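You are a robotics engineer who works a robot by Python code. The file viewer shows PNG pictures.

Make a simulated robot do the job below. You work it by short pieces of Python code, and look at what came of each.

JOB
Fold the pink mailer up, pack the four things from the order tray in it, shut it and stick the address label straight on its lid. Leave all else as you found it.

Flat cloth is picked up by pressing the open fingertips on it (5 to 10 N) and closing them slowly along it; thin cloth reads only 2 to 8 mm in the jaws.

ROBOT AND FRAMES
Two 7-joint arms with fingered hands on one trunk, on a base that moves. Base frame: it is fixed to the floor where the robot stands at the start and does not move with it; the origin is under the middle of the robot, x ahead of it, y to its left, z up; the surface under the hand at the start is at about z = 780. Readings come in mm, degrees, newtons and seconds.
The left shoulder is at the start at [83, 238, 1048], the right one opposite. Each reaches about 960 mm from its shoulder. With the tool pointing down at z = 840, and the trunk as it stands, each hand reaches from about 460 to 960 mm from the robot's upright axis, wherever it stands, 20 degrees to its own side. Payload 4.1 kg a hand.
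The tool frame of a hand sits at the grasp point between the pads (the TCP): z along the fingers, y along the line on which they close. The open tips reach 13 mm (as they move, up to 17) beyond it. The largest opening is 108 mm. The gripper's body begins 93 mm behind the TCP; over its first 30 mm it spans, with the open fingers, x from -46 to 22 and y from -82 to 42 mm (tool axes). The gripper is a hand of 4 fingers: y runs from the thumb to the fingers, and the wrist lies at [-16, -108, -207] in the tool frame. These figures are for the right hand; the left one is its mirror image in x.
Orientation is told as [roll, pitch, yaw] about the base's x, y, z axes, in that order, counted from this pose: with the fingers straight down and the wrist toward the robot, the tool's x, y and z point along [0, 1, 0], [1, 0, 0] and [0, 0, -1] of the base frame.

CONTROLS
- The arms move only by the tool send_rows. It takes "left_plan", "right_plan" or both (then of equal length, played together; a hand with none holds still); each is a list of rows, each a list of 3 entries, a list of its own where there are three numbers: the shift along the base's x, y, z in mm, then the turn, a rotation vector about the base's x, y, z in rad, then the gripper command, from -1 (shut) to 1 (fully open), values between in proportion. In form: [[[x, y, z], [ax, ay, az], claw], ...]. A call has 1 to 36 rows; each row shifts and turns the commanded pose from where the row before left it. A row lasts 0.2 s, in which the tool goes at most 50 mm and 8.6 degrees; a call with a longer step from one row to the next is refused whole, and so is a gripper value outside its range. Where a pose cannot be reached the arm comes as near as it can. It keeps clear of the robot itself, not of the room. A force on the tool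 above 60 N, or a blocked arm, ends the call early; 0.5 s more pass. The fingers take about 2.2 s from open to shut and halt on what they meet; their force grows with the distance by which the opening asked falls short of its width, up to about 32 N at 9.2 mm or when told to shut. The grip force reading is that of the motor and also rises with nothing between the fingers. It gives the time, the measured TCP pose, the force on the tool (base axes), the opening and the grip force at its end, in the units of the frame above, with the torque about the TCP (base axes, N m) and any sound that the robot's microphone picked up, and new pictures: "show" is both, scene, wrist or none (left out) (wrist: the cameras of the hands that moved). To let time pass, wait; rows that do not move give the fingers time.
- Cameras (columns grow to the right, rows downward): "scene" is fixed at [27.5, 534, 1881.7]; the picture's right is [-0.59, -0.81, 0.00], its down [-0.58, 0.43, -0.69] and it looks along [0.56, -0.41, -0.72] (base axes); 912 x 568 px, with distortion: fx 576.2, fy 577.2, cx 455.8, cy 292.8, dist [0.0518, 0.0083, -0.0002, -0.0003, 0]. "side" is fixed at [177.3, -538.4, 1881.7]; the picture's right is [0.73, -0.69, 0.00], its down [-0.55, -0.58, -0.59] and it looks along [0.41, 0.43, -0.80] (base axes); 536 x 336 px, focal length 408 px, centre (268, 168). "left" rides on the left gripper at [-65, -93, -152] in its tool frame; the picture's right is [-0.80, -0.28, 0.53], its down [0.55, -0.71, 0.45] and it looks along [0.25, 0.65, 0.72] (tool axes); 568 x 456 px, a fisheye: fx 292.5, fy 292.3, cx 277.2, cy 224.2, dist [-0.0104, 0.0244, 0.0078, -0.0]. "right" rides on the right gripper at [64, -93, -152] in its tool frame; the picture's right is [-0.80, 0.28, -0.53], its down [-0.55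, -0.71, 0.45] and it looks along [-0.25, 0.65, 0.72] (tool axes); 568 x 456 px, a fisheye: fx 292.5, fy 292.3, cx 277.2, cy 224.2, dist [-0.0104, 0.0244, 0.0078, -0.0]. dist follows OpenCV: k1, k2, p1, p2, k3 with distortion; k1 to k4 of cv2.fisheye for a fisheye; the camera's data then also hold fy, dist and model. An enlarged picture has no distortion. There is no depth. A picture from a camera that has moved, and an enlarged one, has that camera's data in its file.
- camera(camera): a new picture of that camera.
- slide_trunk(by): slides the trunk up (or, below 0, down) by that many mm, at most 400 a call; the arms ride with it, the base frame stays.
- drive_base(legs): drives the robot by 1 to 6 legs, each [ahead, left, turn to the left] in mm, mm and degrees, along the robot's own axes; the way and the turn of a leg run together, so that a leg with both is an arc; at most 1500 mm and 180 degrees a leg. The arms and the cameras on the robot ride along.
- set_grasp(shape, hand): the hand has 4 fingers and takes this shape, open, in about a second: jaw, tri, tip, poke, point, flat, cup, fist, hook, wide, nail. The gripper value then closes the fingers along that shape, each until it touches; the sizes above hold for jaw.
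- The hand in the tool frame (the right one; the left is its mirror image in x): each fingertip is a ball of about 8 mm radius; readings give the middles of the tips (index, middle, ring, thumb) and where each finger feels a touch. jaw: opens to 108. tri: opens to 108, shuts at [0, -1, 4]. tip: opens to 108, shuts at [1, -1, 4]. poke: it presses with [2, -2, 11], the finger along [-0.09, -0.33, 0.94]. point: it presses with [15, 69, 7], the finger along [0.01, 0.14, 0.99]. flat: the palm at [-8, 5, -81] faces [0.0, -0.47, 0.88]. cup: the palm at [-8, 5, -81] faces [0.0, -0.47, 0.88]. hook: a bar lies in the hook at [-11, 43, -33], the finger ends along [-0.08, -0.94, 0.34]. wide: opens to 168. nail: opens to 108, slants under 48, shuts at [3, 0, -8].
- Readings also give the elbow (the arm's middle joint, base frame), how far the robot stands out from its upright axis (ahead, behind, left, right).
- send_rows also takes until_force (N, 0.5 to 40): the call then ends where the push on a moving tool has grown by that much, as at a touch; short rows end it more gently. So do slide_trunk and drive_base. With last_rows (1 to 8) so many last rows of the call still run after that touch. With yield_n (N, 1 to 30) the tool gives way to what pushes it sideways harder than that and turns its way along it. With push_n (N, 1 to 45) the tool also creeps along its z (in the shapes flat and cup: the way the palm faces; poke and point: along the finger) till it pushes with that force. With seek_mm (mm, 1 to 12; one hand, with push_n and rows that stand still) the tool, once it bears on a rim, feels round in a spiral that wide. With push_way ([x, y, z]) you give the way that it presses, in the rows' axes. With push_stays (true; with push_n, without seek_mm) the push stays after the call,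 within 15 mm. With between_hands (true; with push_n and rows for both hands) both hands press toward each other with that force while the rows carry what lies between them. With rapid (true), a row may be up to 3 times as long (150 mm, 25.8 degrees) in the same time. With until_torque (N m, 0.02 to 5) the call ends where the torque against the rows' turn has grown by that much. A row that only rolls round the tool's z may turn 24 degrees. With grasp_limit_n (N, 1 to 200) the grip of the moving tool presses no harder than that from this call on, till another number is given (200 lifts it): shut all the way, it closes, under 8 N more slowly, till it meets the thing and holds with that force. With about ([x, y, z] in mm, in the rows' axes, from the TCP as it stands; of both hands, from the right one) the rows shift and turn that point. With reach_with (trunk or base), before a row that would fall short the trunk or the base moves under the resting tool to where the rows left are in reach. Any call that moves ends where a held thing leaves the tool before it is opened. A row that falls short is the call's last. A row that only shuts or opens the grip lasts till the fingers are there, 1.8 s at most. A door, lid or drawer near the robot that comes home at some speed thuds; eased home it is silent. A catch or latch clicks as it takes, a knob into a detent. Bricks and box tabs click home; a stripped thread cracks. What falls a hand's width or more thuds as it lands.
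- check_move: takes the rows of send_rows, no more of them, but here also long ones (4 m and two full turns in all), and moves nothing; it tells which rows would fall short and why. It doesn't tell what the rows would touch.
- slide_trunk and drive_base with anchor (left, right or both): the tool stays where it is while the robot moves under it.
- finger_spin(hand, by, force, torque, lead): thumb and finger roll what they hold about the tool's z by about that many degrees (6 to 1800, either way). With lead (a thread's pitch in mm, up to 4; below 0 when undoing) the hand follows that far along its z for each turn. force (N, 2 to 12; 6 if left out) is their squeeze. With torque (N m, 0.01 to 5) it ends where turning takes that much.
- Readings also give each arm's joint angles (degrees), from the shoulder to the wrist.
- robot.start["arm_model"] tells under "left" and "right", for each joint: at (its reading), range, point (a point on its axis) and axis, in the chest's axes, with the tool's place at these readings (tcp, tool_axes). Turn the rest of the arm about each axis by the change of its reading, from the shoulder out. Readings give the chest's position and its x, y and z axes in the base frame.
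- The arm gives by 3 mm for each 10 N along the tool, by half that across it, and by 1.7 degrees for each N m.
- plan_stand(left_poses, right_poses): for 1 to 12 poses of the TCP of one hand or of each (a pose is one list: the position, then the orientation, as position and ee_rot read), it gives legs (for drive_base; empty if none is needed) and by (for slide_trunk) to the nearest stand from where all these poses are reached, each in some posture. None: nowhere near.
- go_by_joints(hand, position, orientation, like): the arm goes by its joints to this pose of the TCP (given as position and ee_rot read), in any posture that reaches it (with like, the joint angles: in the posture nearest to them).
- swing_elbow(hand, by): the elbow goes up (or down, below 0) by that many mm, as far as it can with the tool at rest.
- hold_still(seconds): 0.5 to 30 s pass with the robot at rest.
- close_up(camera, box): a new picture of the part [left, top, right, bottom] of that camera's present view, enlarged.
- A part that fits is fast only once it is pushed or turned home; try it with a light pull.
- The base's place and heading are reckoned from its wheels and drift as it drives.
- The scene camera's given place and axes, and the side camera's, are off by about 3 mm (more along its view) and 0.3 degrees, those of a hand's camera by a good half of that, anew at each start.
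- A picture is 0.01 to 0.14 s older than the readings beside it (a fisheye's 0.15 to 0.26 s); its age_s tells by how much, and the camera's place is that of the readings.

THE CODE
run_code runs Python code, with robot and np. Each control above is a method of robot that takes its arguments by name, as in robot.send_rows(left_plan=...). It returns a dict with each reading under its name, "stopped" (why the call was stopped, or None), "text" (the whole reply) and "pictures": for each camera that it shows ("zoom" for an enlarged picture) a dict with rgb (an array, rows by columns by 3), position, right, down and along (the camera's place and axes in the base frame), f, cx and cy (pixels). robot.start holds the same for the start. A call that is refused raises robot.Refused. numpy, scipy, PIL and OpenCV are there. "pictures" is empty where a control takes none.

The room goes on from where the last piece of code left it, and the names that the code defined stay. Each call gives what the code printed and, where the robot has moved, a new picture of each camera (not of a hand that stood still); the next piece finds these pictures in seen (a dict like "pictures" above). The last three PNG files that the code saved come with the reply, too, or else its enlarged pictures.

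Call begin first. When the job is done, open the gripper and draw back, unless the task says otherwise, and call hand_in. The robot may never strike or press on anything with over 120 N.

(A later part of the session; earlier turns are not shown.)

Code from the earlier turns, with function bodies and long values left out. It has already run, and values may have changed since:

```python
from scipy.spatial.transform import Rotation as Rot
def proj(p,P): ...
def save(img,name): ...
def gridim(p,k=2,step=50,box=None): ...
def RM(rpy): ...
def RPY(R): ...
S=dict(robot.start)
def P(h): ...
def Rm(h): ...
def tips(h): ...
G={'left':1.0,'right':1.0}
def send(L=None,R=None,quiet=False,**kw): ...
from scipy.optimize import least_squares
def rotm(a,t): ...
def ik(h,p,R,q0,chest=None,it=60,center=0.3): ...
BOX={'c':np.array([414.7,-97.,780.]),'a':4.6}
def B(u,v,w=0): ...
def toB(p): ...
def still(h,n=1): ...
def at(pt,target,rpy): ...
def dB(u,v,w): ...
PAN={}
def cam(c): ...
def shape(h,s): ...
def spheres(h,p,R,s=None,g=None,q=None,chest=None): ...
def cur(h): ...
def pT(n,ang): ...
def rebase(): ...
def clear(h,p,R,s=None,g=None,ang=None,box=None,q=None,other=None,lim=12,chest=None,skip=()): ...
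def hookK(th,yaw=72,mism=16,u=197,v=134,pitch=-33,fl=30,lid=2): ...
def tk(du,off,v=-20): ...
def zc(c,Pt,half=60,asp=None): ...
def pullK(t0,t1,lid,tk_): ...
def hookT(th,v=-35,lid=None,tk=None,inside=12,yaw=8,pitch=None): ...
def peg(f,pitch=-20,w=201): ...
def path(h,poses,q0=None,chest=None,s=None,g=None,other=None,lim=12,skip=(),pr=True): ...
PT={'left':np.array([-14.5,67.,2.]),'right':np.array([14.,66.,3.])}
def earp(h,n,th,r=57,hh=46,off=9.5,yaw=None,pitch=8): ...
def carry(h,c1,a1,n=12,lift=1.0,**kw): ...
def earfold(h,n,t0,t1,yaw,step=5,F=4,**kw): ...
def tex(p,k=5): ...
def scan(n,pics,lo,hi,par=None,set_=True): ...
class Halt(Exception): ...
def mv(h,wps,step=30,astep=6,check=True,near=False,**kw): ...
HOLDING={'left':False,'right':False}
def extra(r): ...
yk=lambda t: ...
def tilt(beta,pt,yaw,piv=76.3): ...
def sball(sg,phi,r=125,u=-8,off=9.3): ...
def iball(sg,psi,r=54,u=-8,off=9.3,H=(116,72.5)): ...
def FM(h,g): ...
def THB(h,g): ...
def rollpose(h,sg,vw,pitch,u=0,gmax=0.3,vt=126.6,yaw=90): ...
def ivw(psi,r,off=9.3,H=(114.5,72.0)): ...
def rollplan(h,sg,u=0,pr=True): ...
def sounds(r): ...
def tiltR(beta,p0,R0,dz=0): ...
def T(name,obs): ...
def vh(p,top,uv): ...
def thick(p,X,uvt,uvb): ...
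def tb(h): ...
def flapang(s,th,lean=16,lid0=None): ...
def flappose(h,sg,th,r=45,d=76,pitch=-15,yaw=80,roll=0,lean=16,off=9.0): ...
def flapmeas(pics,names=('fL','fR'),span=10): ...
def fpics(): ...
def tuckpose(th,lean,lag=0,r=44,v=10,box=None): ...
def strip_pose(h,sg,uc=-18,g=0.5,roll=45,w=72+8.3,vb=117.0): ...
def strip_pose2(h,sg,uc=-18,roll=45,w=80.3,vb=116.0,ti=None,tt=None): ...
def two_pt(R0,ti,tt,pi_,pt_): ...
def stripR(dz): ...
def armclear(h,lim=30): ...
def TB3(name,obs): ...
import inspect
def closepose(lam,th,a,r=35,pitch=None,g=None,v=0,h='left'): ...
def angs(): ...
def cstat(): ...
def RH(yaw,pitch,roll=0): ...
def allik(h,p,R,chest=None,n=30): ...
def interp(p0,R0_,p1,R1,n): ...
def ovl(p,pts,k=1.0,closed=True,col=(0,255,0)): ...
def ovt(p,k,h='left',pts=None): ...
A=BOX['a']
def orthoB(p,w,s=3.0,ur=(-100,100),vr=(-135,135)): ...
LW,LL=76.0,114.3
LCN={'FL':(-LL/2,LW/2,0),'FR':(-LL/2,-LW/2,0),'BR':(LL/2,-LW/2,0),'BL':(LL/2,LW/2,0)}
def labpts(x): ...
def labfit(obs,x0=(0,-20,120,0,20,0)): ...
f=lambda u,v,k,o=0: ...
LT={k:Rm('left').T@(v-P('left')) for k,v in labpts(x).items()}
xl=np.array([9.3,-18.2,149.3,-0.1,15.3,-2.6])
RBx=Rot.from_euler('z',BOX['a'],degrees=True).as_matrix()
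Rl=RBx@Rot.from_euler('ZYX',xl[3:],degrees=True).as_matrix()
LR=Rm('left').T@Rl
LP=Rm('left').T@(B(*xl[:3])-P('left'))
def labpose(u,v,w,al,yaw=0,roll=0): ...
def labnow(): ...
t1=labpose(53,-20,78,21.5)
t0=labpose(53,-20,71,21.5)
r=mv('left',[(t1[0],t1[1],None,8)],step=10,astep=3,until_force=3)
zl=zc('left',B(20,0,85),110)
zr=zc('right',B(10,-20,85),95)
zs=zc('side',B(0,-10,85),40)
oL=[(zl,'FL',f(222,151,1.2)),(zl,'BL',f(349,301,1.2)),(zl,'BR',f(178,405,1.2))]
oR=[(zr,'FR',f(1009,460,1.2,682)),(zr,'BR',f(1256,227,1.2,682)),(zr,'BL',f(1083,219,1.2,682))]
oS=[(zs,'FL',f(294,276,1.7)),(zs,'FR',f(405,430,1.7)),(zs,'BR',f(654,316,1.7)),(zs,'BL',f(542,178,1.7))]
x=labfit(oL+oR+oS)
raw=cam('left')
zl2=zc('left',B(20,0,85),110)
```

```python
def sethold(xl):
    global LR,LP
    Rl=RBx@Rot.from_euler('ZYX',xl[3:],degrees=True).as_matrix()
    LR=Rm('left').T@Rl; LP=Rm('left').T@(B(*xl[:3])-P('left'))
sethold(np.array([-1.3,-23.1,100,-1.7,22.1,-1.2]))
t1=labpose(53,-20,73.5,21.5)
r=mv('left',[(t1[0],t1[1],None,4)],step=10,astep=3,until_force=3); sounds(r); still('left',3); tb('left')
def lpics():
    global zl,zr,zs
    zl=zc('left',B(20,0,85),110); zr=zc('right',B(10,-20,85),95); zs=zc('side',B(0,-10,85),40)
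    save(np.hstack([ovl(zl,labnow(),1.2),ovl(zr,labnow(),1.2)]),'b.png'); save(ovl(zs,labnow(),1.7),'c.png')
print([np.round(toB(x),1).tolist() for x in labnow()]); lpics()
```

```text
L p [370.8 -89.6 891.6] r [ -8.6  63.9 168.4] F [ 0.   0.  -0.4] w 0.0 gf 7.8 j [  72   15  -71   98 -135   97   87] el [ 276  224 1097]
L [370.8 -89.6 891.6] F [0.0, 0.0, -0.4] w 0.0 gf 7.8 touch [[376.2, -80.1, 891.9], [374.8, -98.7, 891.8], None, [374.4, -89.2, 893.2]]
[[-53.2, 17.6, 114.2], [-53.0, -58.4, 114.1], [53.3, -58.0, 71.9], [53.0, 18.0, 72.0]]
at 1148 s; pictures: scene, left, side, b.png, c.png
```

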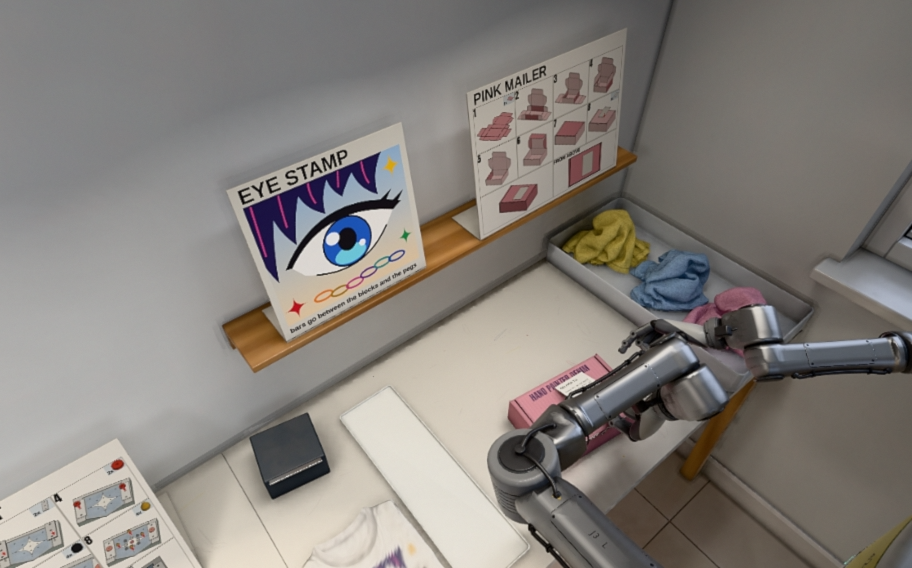

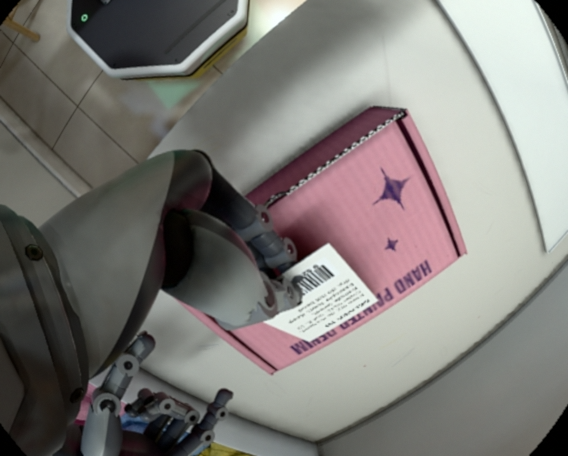

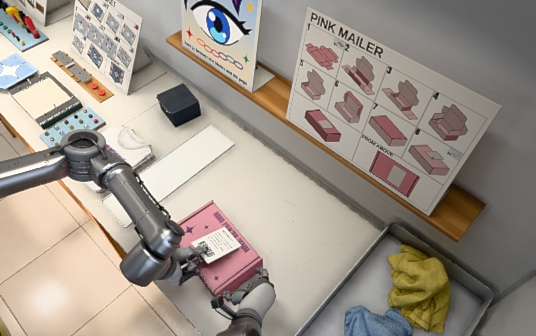

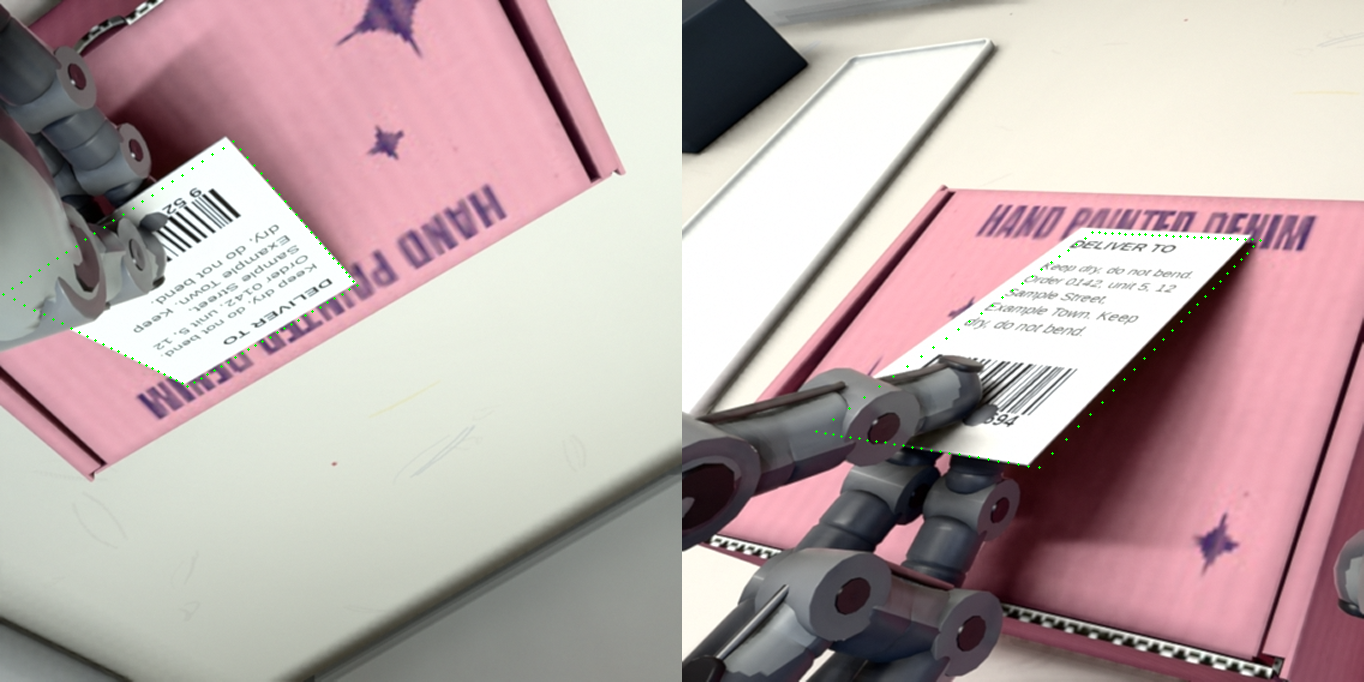

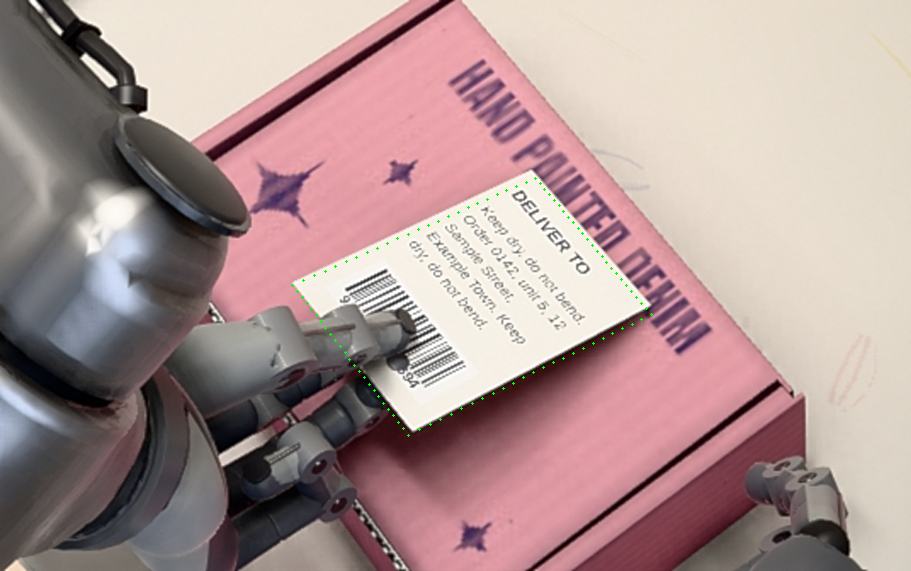

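```python
def strip(ps,ur=(30,85),vr=(-100,60),s=5,w=71.0):
    return np.vstack([orthoB(p,w,s,ur,vr) for p in ps])
zc_=zc('scene',B(40,-10,75),35)
save(strip([zl,zr,zs,zc_]),'a.png')
oL=[(zl,'FL',f(225,137,1.2)),(zl,'BL',f(355,283,1.2)),(zl,'BR',f(187,385,1.2))]
oR=[(zr,'FR',f(1028,465,1.2,682)),(zr,'BR',f(1252,235,1.2,682)),(zr,'BL',f(1083,228,1.2,682))]
oS=[(zs,'FL',f(296,283,1.7)),(zs,'FR',f(412,431,1.7)),(zs,'BR',f(650,307,1.7)),(zs,'BL',f(533,170,1.7))]
x=labfit(oL+oR+oS); labfit(oL,x); labfit(oS,x); labfit(oR,x)
```

```text
centre [ -0.5 -19.7  95.2] yaw,pitch,roll [ 1.  21.7 -0. ] res [ 1.9  1.3  2.2  0.8  1.6  1.5  1.8 -0.5  0.9  0.4  1.3  1.2 -2.4  0.5 -1.6  0.6 -0.7  0.9 -1.   1.8]
{'FL': [-54.2, 17.4, 116.3], 'FR': [-52.9, -58.6, 116.3], 'BR': [53.3, -56.8, 74.0], 'BL': [52.0, 19.2, 74.0]}
centre [ -0.3 -20.9  91.7] yaw,pitch,roll [ 0.8 21.   0.1] res [-0. -0.  0.  0. -0. -0.]
{'FL': [-54.2, 16.4, 112.2], 'FR': [-53.2, -59.6, 112.1], 'BR': [53.6, -58.1, 71.2], 'BL': [52.6, 17.8, 71.3]}
centre [  3.5 -14.3  83.4] yaw,pitch,roll [ 1.3 20.9  1.6] res [-0.2 -0.2  0.1  0.2 -0.2 -0.2  0.2  0.2]
{'FL': [-50.3, 22.5, 104.8], 'FR': [-49.4, -53.5, 102.9], 'BR': [57.3, -51.1, 62.0], 'BL': [56.4, 24.9, 63.9]}
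centre [ -0.9 -19.2  96.4] yaw,pitch,roll [ 0.7 21.4  0.3] res [ 0. -0.  0.  0.  0. -0.]
{'FL': [-54.5, 18.1, 117.5], 'FR': [-53.8, -57.9, 117.1], 'BR': [52.6, -56.6, 75.4], 'BL': [51.9, 19.4, 75.8]}
at 1148 s; pictures: a.png
```

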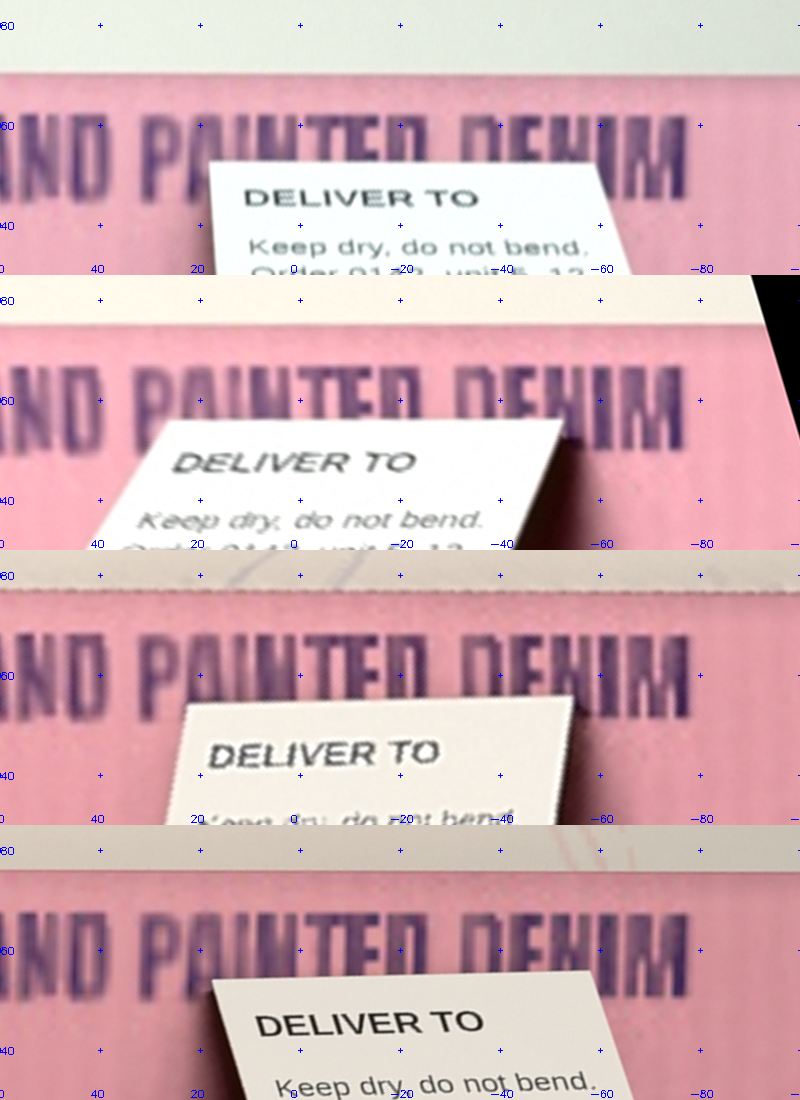

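```python
sethold(np.array([0.3,-20.3,95,1.4,21.4,0.8]))
t1=labpose(52.5,-20,70.5,21.5)
print(toB(t1[0]),toB(P('left')))
r=mv('left',[(t1[0],t1[1],None,4)],step=10,astep=3,until_force=3); sounds(r); still('left',3); tb('left')
print([np.round(toB(x),1).tolist() for x in labnow()]); lpics()
zc_=zc('scene',B(40,-10,75),35)
save(strip([zl,zr,zs,zc_]),'a.png')
```

```text
[-45.9 -19.7 108.1] [-44.9 -21.1 111.6]
L p [369.3 -88.1 887.8] r [ -7.4  64.  168.3] F [-0.5 -0.5 -0.2] w 0.0 gf 7.8 j [  72   16  -71   99 -135   96   86] el [ 274  232 1094]
L [369.3 -88.1 887.8] F [-0.5, -0.5, -0.2] w 0.0 gf 7.8 touch [[375.2, -78.7, 888.2], [372.0, -97.2, 888.8], None, [374.4, -88.2, 888.5]]
[[-54.5, 18.0, 112.2], [-54.6, -58.0, 111.9], [51.9, -58.0, 70.3], [52.0, 18.0, 70.5]]
at 1149 s; pictures: scene, left, side, b.png, c.png, a.png
```

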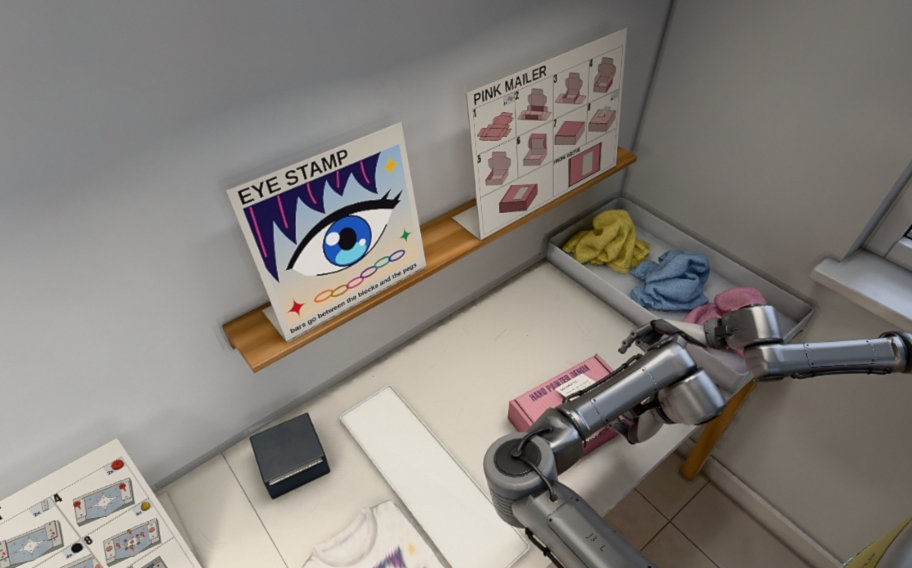

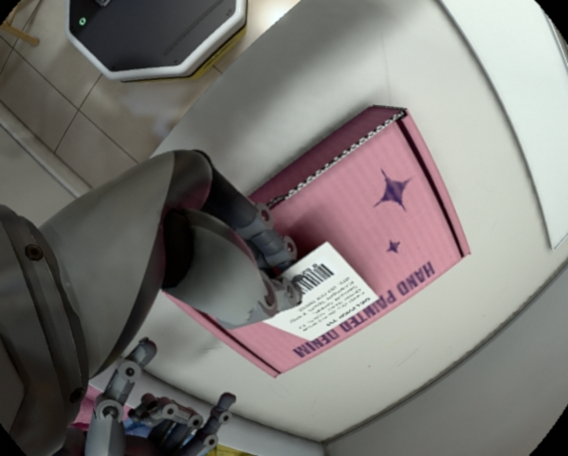

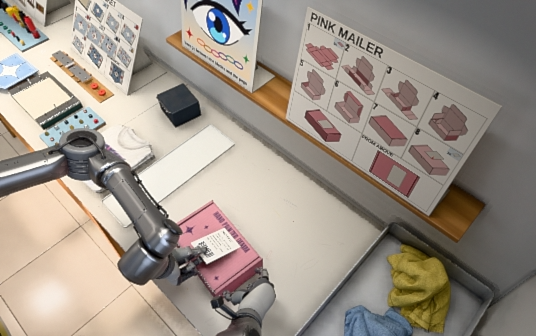

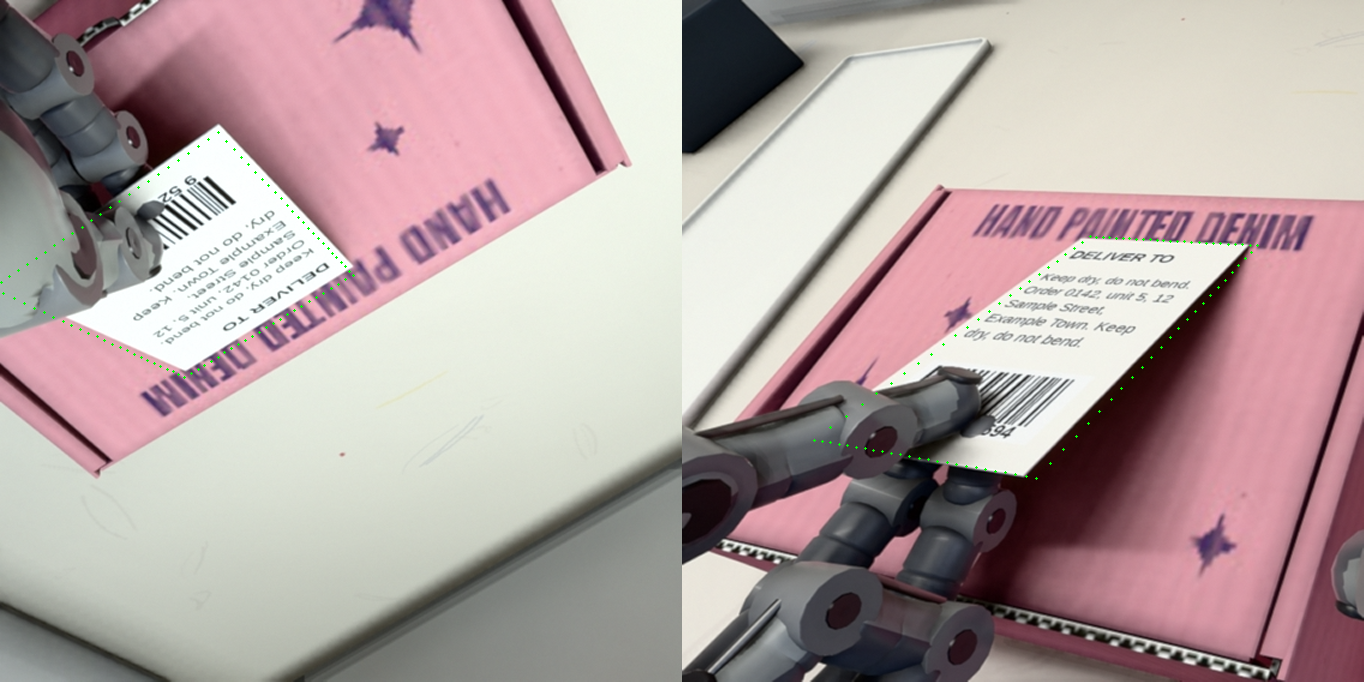

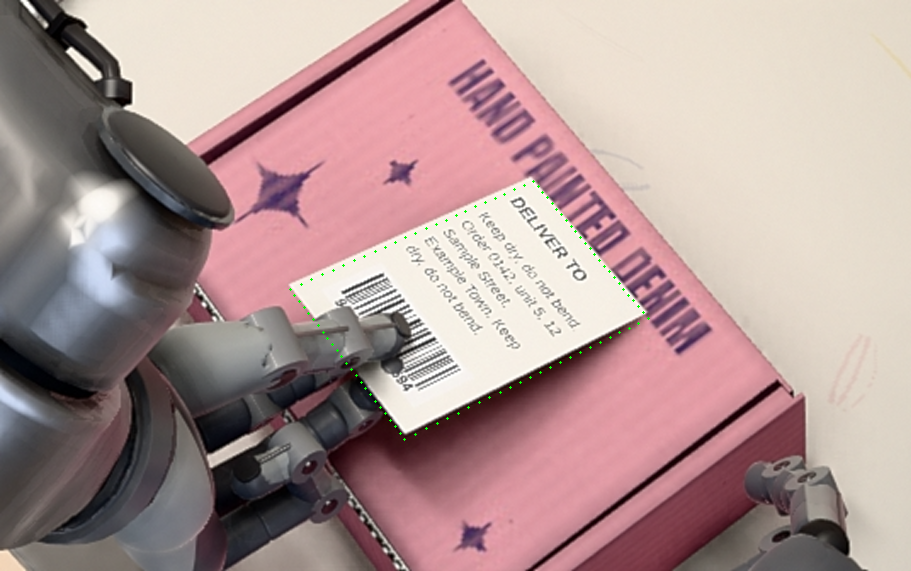

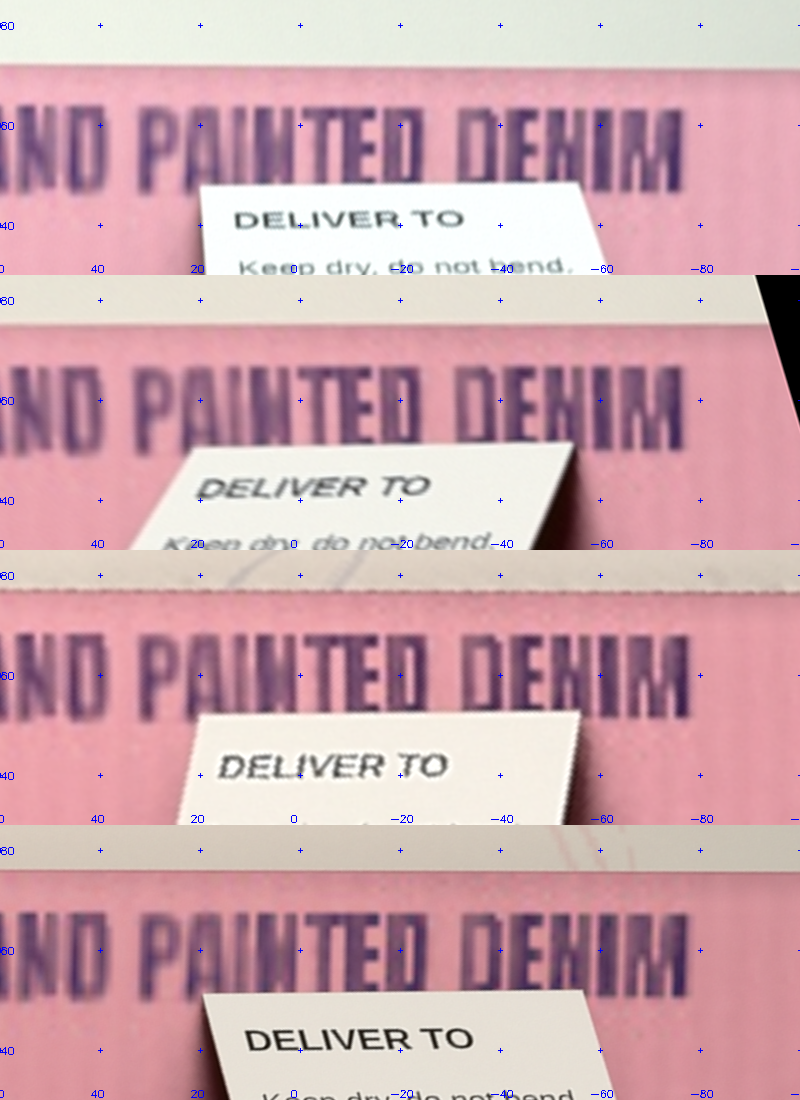

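```python
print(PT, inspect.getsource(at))
qL=np.array(S['left_joint angles'])
def lsph(p,R,g):
    q,e,m,_=ik('left',p,R,qL); return spheres('left',p,R,'tri',g,q)
others={'now':cur('left'),'p55':lsph(B(-48,-19,98),RH(A,55),-0.5),'back':lsph(B(-85,-19,100),RH(A,55),-0.5)}
for o in ([0,0,50],[0,0,70],[0,-15,70],[15,0,50],[15,0,30]):
    tp=B(42,-19,84); p=tp-RM(o)@PT['right']
    print(o)
    for k,ot in others.items(): path('right',[(p,o)],s='point',g=G['right'],other=ot,lim=40,skip=tuple(PAN))
print(P('right'),RPY(Rm('right')))
```

```text
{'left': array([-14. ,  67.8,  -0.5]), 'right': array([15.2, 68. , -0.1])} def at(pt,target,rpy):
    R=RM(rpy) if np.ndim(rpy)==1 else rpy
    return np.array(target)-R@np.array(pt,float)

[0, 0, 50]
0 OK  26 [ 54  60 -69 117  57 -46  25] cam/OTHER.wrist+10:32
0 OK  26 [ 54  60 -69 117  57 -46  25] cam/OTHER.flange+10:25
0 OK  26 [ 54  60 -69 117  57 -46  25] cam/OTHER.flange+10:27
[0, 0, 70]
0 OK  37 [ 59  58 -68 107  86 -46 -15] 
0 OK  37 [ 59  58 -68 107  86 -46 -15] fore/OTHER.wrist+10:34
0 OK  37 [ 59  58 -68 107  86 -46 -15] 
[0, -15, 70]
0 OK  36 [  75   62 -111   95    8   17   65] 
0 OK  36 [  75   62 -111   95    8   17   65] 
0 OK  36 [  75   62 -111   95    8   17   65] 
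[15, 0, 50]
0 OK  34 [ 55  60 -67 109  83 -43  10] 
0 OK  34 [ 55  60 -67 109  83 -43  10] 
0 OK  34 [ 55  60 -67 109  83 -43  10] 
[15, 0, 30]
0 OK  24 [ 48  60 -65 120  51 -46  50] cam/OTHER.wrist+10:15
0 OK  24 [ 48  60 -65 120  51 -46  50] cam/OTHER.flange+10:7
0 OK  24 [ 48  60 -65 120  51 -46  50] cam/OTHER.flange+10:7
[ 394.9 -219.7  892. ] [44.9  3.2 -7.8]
at 1149 s; pictures: none, as the robot has not moved
```

```python
def labclear(h,p,R,s,g):
    N,C,r=spheres(h,p,RM(R) if np.ndim(R)==1 else R,s,g); Q=labnow(); c=Q.mean(0); ex=(Q[3]-Q[0]); ex/=np.linalg.norm(ex); ey=Q[0]-Q[1]; ey/=np.linalg.norm(ey); ez=np.cross(ex,ey)
    D=(C-c)@np.array([ex,ey,ez]).T; d=np.linalg.norm(np.maximum(np.abs(D)-[LL/2,LW/2,0],0),axis=1)-r
    return [(N[i],round(float(d[i]))) for i in np.argsort(d)[:4]]
oP=[15,0,50]
wa=(np.array([410,-235,930.]),[32,2,15]); wb=(at(PT['right'],B(42,-19,108),oP),oP)
path('right',[wa],other=cur('left'),lim=30); 
for p_,R_ in interp(wa[0],RM(wa[1]),wb[0],RM(wb[1]),4):
    path('right',[(p_,R_)],s='point',other=cur('left'),lim=30); print(labclear('right',p_,R_,'point',G['right']))
r=mv('right',[(wa[0],wa[1],None)],step=15,astep=4)
shape('right','point'); print(G, np.round((tips('right')-P('right'))@Rm('right'),1))
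```

```text
0 OK  23 [ 45  77 -57 121  76 -35  51] 
0 OK  25 [ 49  73 -61 118  79 -36  40] 
[('indexT', 73), ('index2', 79), ('index2', 86), ('index1', 94)]
0 OK  28 [ 52  70 -62 116  82 -39  30] 
[('indexT', 50), ('index2', 56), ('index2', 63), ('index1', 71)]
0 OK  30 [ 55  66 -64 113  84 -42  20] 
[('indexT', 35), ('index2', 40), ('index2', 45), ('index1', 52)]
0 OK  33 [ 57  61 -65 111  85 -45  11] indexT/lid:26
[('indexT', 20), ('index2', 26), ('index2', 31), ('thumb2', 38)]
R p [ 409.9 -235.5  927.7] r [32.   2.5 14.8] F [ 0.3 -0.3  0. ] w 81.7 gf 0.0 j [ 46  78 -59 121  75 -34  52] el [  71 -584 1167]
{'left': -1.0, 'right': 1.0} [[ 14.9  69.3  -1.5]
 [-10.8  -9.4 -55.5]
 [-27.2 -11.7 -61.4]
 [ 11.5  38.1 -30. ]]
at 1153 s; pictures: scene, right, side
```

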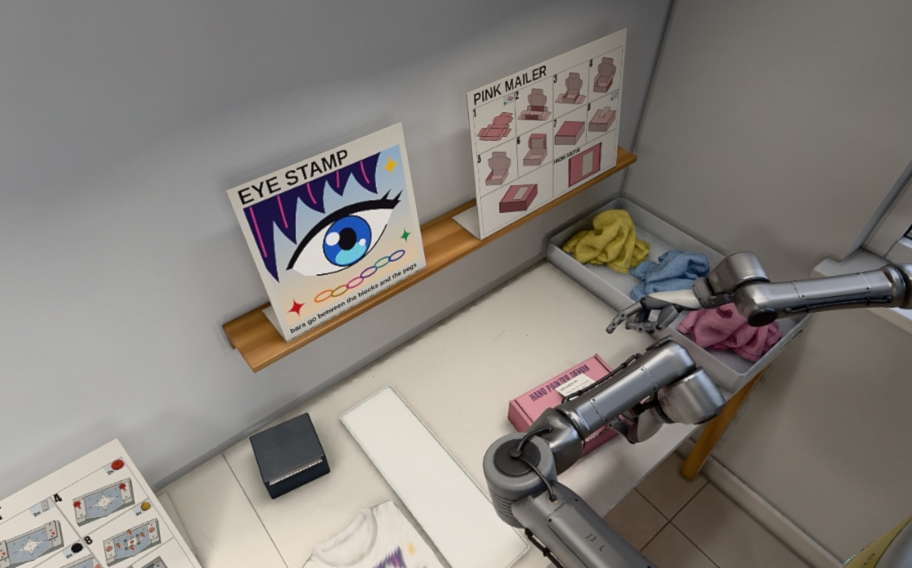

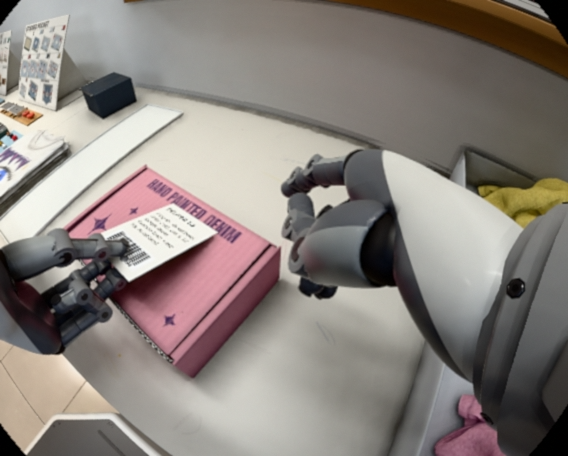

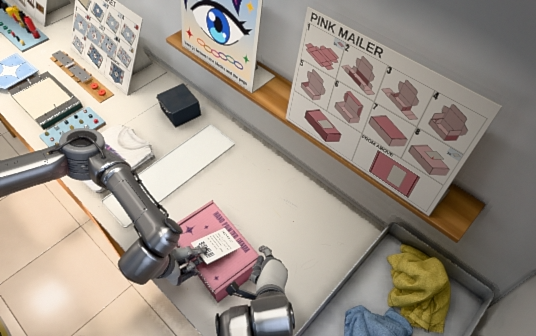

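```python
r=mv('right',[(wb[0],wb[1],None)],step=15,astep=4); tb('right')
def ltips(): return np.round([toB(t) for t in tips('left')],1).tolist()
print(ltips())
HOLDING['left']=False
Rl_=Rm('left'); p0=P('left').copy()
rows=[[list(map(float,-Rl_[:,1]*1.5)),[0,0,0],-0.86]]*3+[[[0,0,0],[0,0,0],-0.86]]*3
r=send(L=rows); sounds(r); still('left',2); tb('left'); print(ltips())
def lpics():
    global zl,zr,zs,zc_
    zl=zc('left',B(0,-10,85),120); zr=zc('right',B(-10,-20,85),125); zs=zc('side',B(0,-10,85),40); zc_=zc('scene',B(40,-10,75),35)
    save(np.hstack([zl['rgb'],zr['rgb']]),'b.png'); save(gridim(zs,1.7,50),'c.png'); save(strip([zl,zs,zc_]),'a.png')
lpics()
```

```text
R p [ 424.4 -155.8  884.5] r [14.9 -0.1 50.3] F [-0.2  0.2  0.4] w 103.5 gf 0.0 j [ 58  62 -67 112  86 -43  12] el [ 163 -519 1142]
R [ 424.4 -155.8  884.5] F [-0.2, 0.2, 0.4] w 103.5 gf 0.0 touch []
[[-44.5, -10.1, 103.0], [-44.9, -28.3, 103.1], [-108.4, -47.7, 140.9], [-38.9, -19.8, 114.5]]
L p [370.7 -90.3 892.5] r [ -6.5  63.7 168.9] F [ 0.2 -0.7  0. ] w 8.9 gf 0.1 j [  72   16  -71   99 -134   96   86] el [ 276  230 1094]
L [370.7 -90.3 892.5] F [0.2, -0.7, 0.0] w 8.9 gf 0.1 touch []
[[-46.3, -11.5, 101.3], [-46.8, -30.2, 100.8], [-96.0, -49.6, 145.0], [-37.1, -22.2, 121.2]]
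at 1158 s; pictures: scene, right, left, side, b.png, c.png, a.png
```

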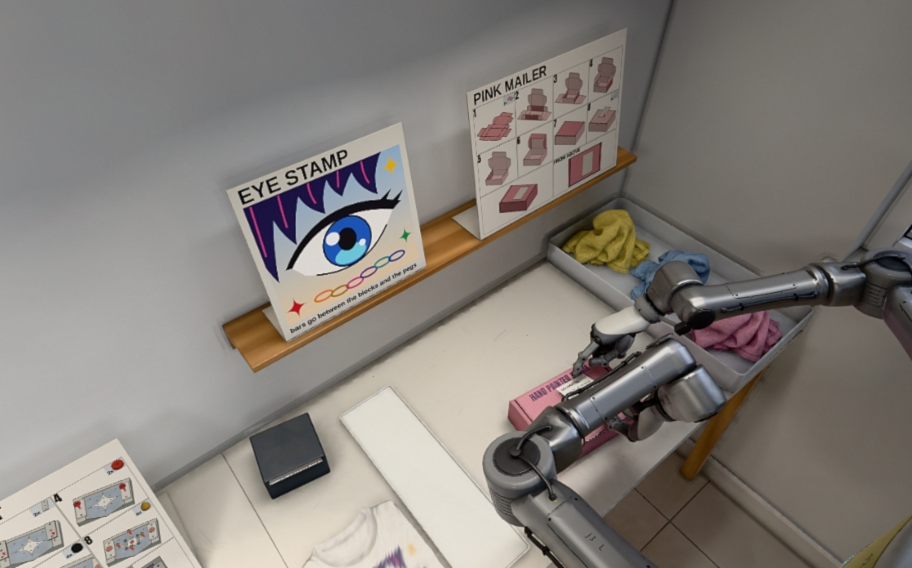

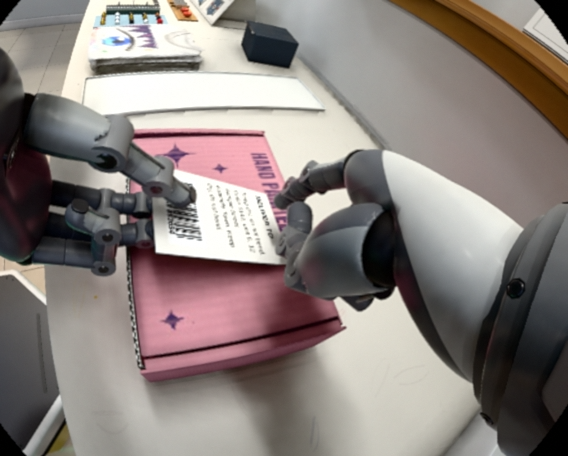

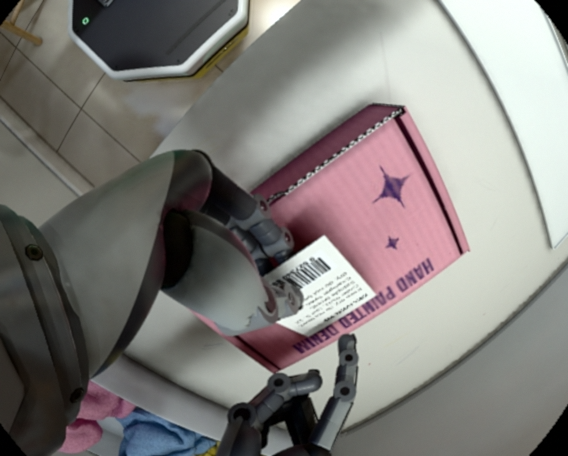

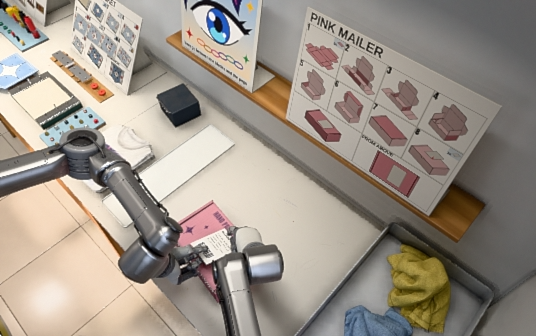

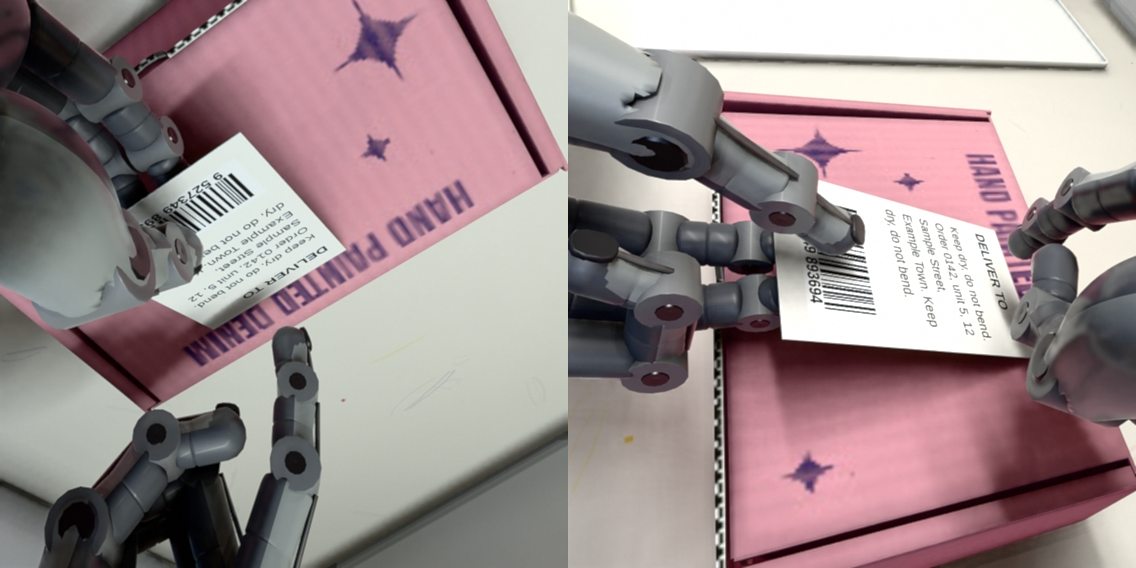

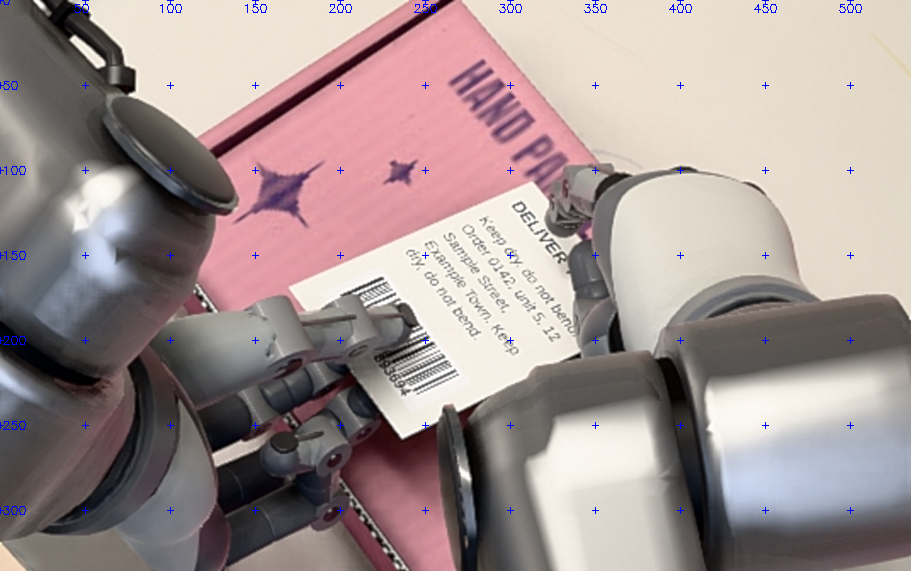

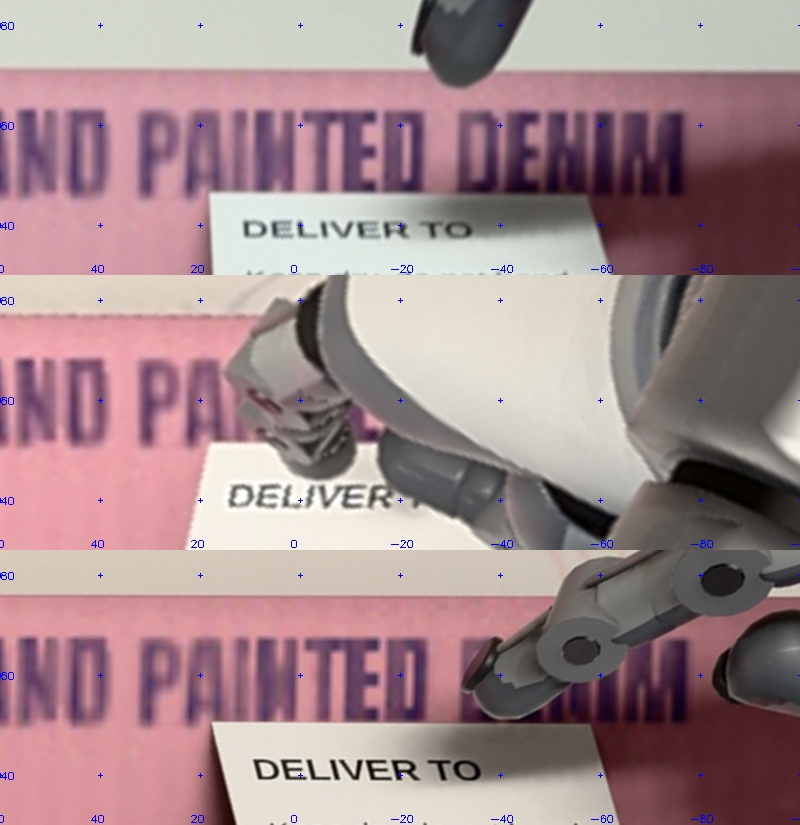

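```python
tt=(tips('left')-P('left'))@Rm('left'); print(np.round(tt,1))
b0=tt[:2].mean(0); c0=toB(tips('left')[:2].mean(0)); print(c0)
def BC(g): return b0+np.array([0,27*(g+0.86),0])
vaxis=np.array(dB(0,1,0)); R00=Rm('left').copy()
def ballpose(u,v,w,dth,g):
    R=rotm(vaxis,np.radians(dth))@R00; return (B(u,v,w)-R@BC(g),R,g)
def roll_path(k):
    dth=26*k; w=c0[2]+(89.5-c0[2])*k; s0=np.sqrt((50.6-c0[0])**2+(c0[2]-71)**2-8.3**2); al0=np.degrees(np.arctan2(c0[2]-71,50.6-c0[0])+np.arctan2(8.3,s0)); al=al0
    for i in range(5):
        s=s0+8.3*np.radians(dth+al0-al); D=np.hypot(s,8.3); al=np.degrees(np.arcsin((w-71)/D)+np.arctan2(8.3,s))
    u=50.6+1.0*k-np.sqrt(D**2-(w-71)**2)
    return u,w,dth,al,s
W=[]
for k in (0.25,0.5,0.75,1):
    u,w,dth,al,s=roll_path(k); g=-0.86+0.26*min(1,k*1.33); bp=ballpose(u,c0[1]+0.5*k,w,dth,g); W.append(bp+(4,))
    print(np.round([u,w,dth,al,s],1),g); path('left',[bp[:2]],g=g,other=cur('right'),lim=14)
```

```text
[[ -9.7  11.2   3.8]
 [  9.   10.9   3.4]
 [ 26.9  -8.1 -60.4]
 [ -0.2 -11.3   3.2]]
[-46.6 -20.9 101. ]
[-48.4  98.1   6.5  19.9 102.6] -0.77355
0 OK  40 [  97   17  -97   93 -106   69   95] mid1/F:7 mid2/lid:9 mid1/tuck:10
[-50.2  95.3  13.   18.  103.8] -0.6870999999999999
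0 OK  41 [ 95  18 -95  89 -99  69  87] mid1/F:7 mid2/lid:9 mid2/tuck:10
[-51.8  92.4  19.5  16.2 105. ] -0.6006499999999999
0 OK  41 [ 94  18 -94  84 -92  70  79] mid2/F:7 mid2/lid:8 mid2/tuck:9
[-53.3  89.5  26.   14.5 106.2] -0.6
0 OK  41 [ 92  18 -93  79 -85  72  72] mid2/F:6 mid2/lid:8 mid2/tuck:8 indexT/lid:12
at 1158 s; pictures: none, as the robot has not moved
```

```python
r=mv('left',W,step=6,astep=2,until_force=3); sounds(r); still('left',3); tb('left'); print(ltips()); lpics()
```

```text
L p [375.2 -87.4 883.1] r [ -3.   38.  171.7] F [0.3 0.6 0.8] w 22.9 gf 0.1 j [  71   14  -63   81 -112   98   69] el [ 276  221 1089]
L [375.2 -87.4 883.1] F [0.3, 0.6, 0.8] w 22.9 gf 0.1 touch []
[[-52.8, -8.1, 88.9], [-52.2, -26.1, 88.7], [-72.6, -46.5, 154.5], [-24.1, -21.5, 112.8]]
at 1161 s; pictures: scene, left, side, b.png, c.png, a.png
```

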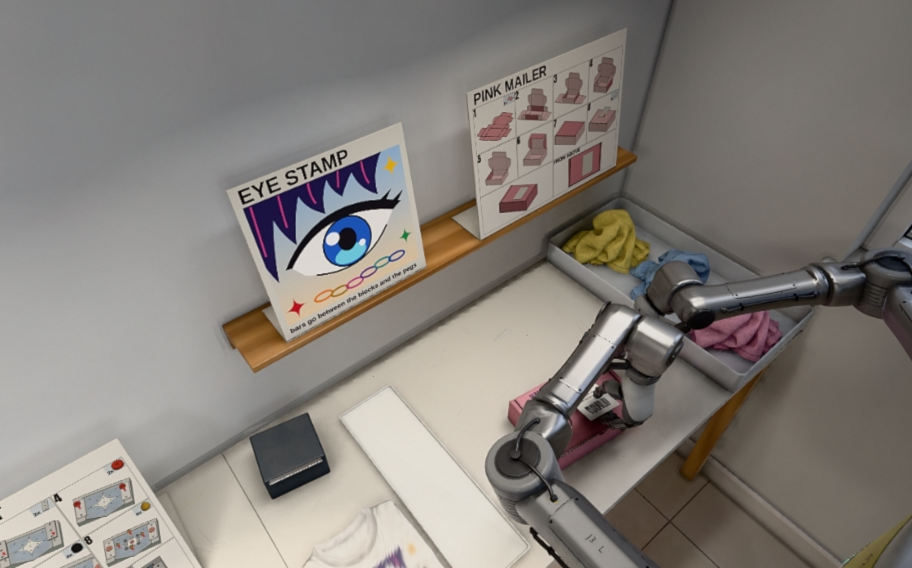

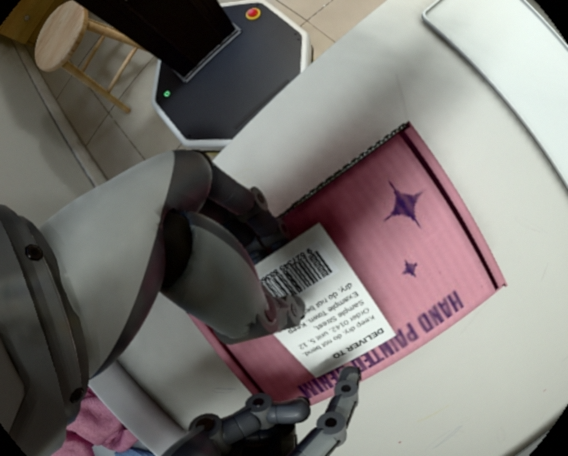

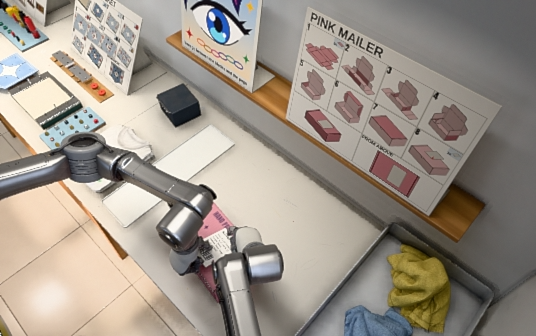

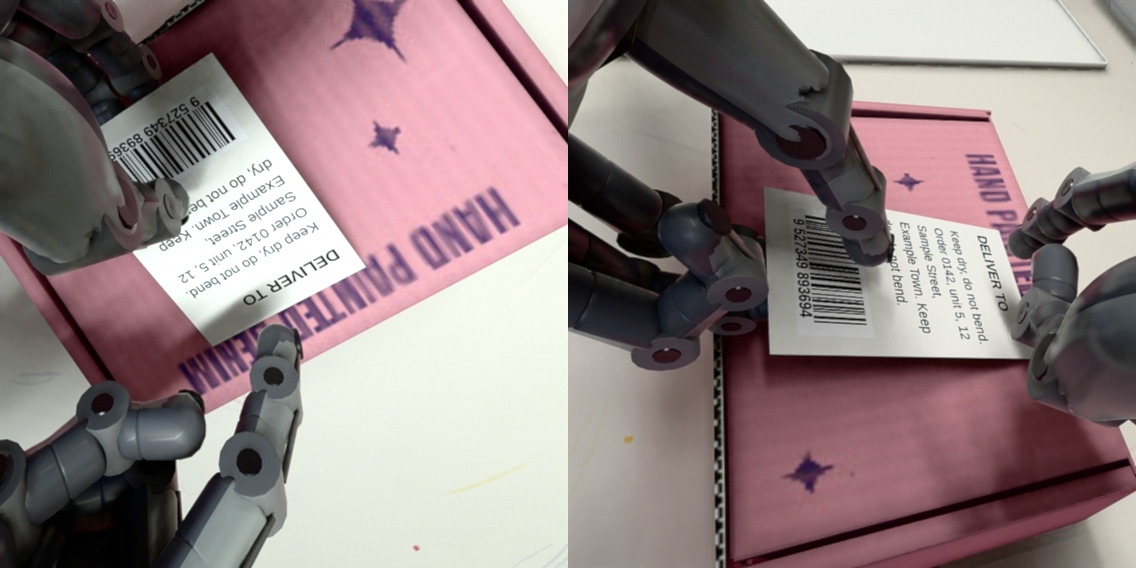

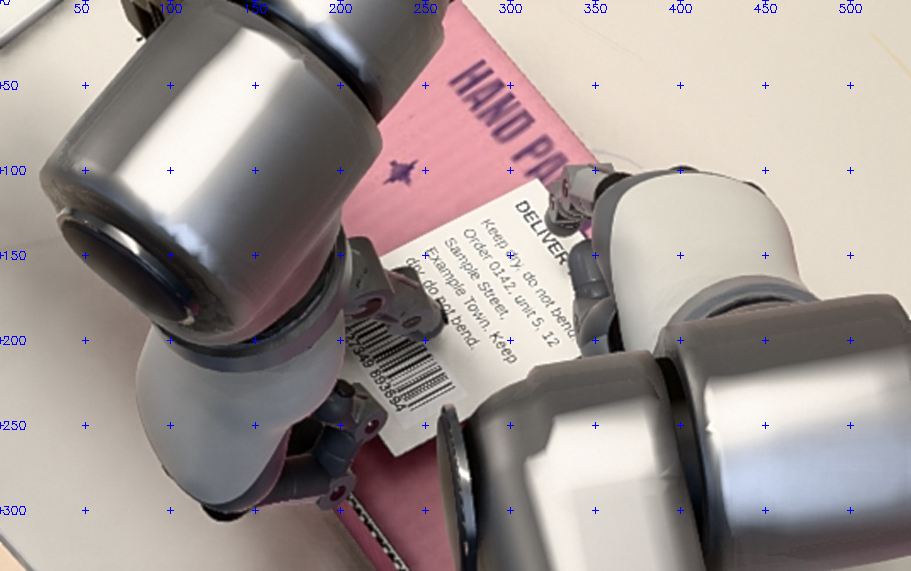

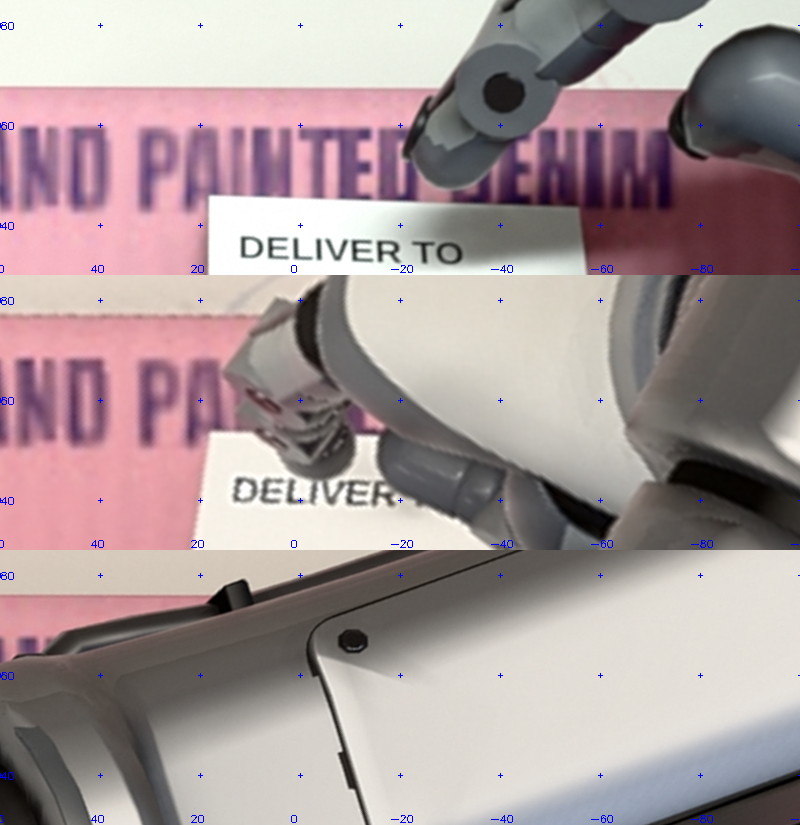

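```python
def lview(save_=True):
    global zl,zr
    zl=zc('left',B(0,-10,80),130); zr=zc('right',B(-10,-20,85),125)
    a_=orthoB(zl,71.0,6,(25,80),(-85,65))
    save(a_,'a.png'); save(np.hstack([zl['rgb'],zr['rgb']]),'b.png'); return a_
r=mv('left',[(P('left')+np.array(dB(0,-3.2,0)),None,None,4)]); still('left',3); print(ltips()); a_=lview()
```

```text
L p [374.2 -91.1 882.2] r [ -3.   38.  171.7] F [-0.6  0.6  0.8] w 22.9 gf 0.2 j [  72   14  -63   80 -112   98   69] el [ 276  219 1092]
[[-53.5, -11.9, 88.0], [-52.9, -29.8, 87.8], [-73.3, -50.3, 153.6], [-24.8, -25.2, 111.9]]
at 1162 s; pictures: scene, left, side, a.png, b.png
```

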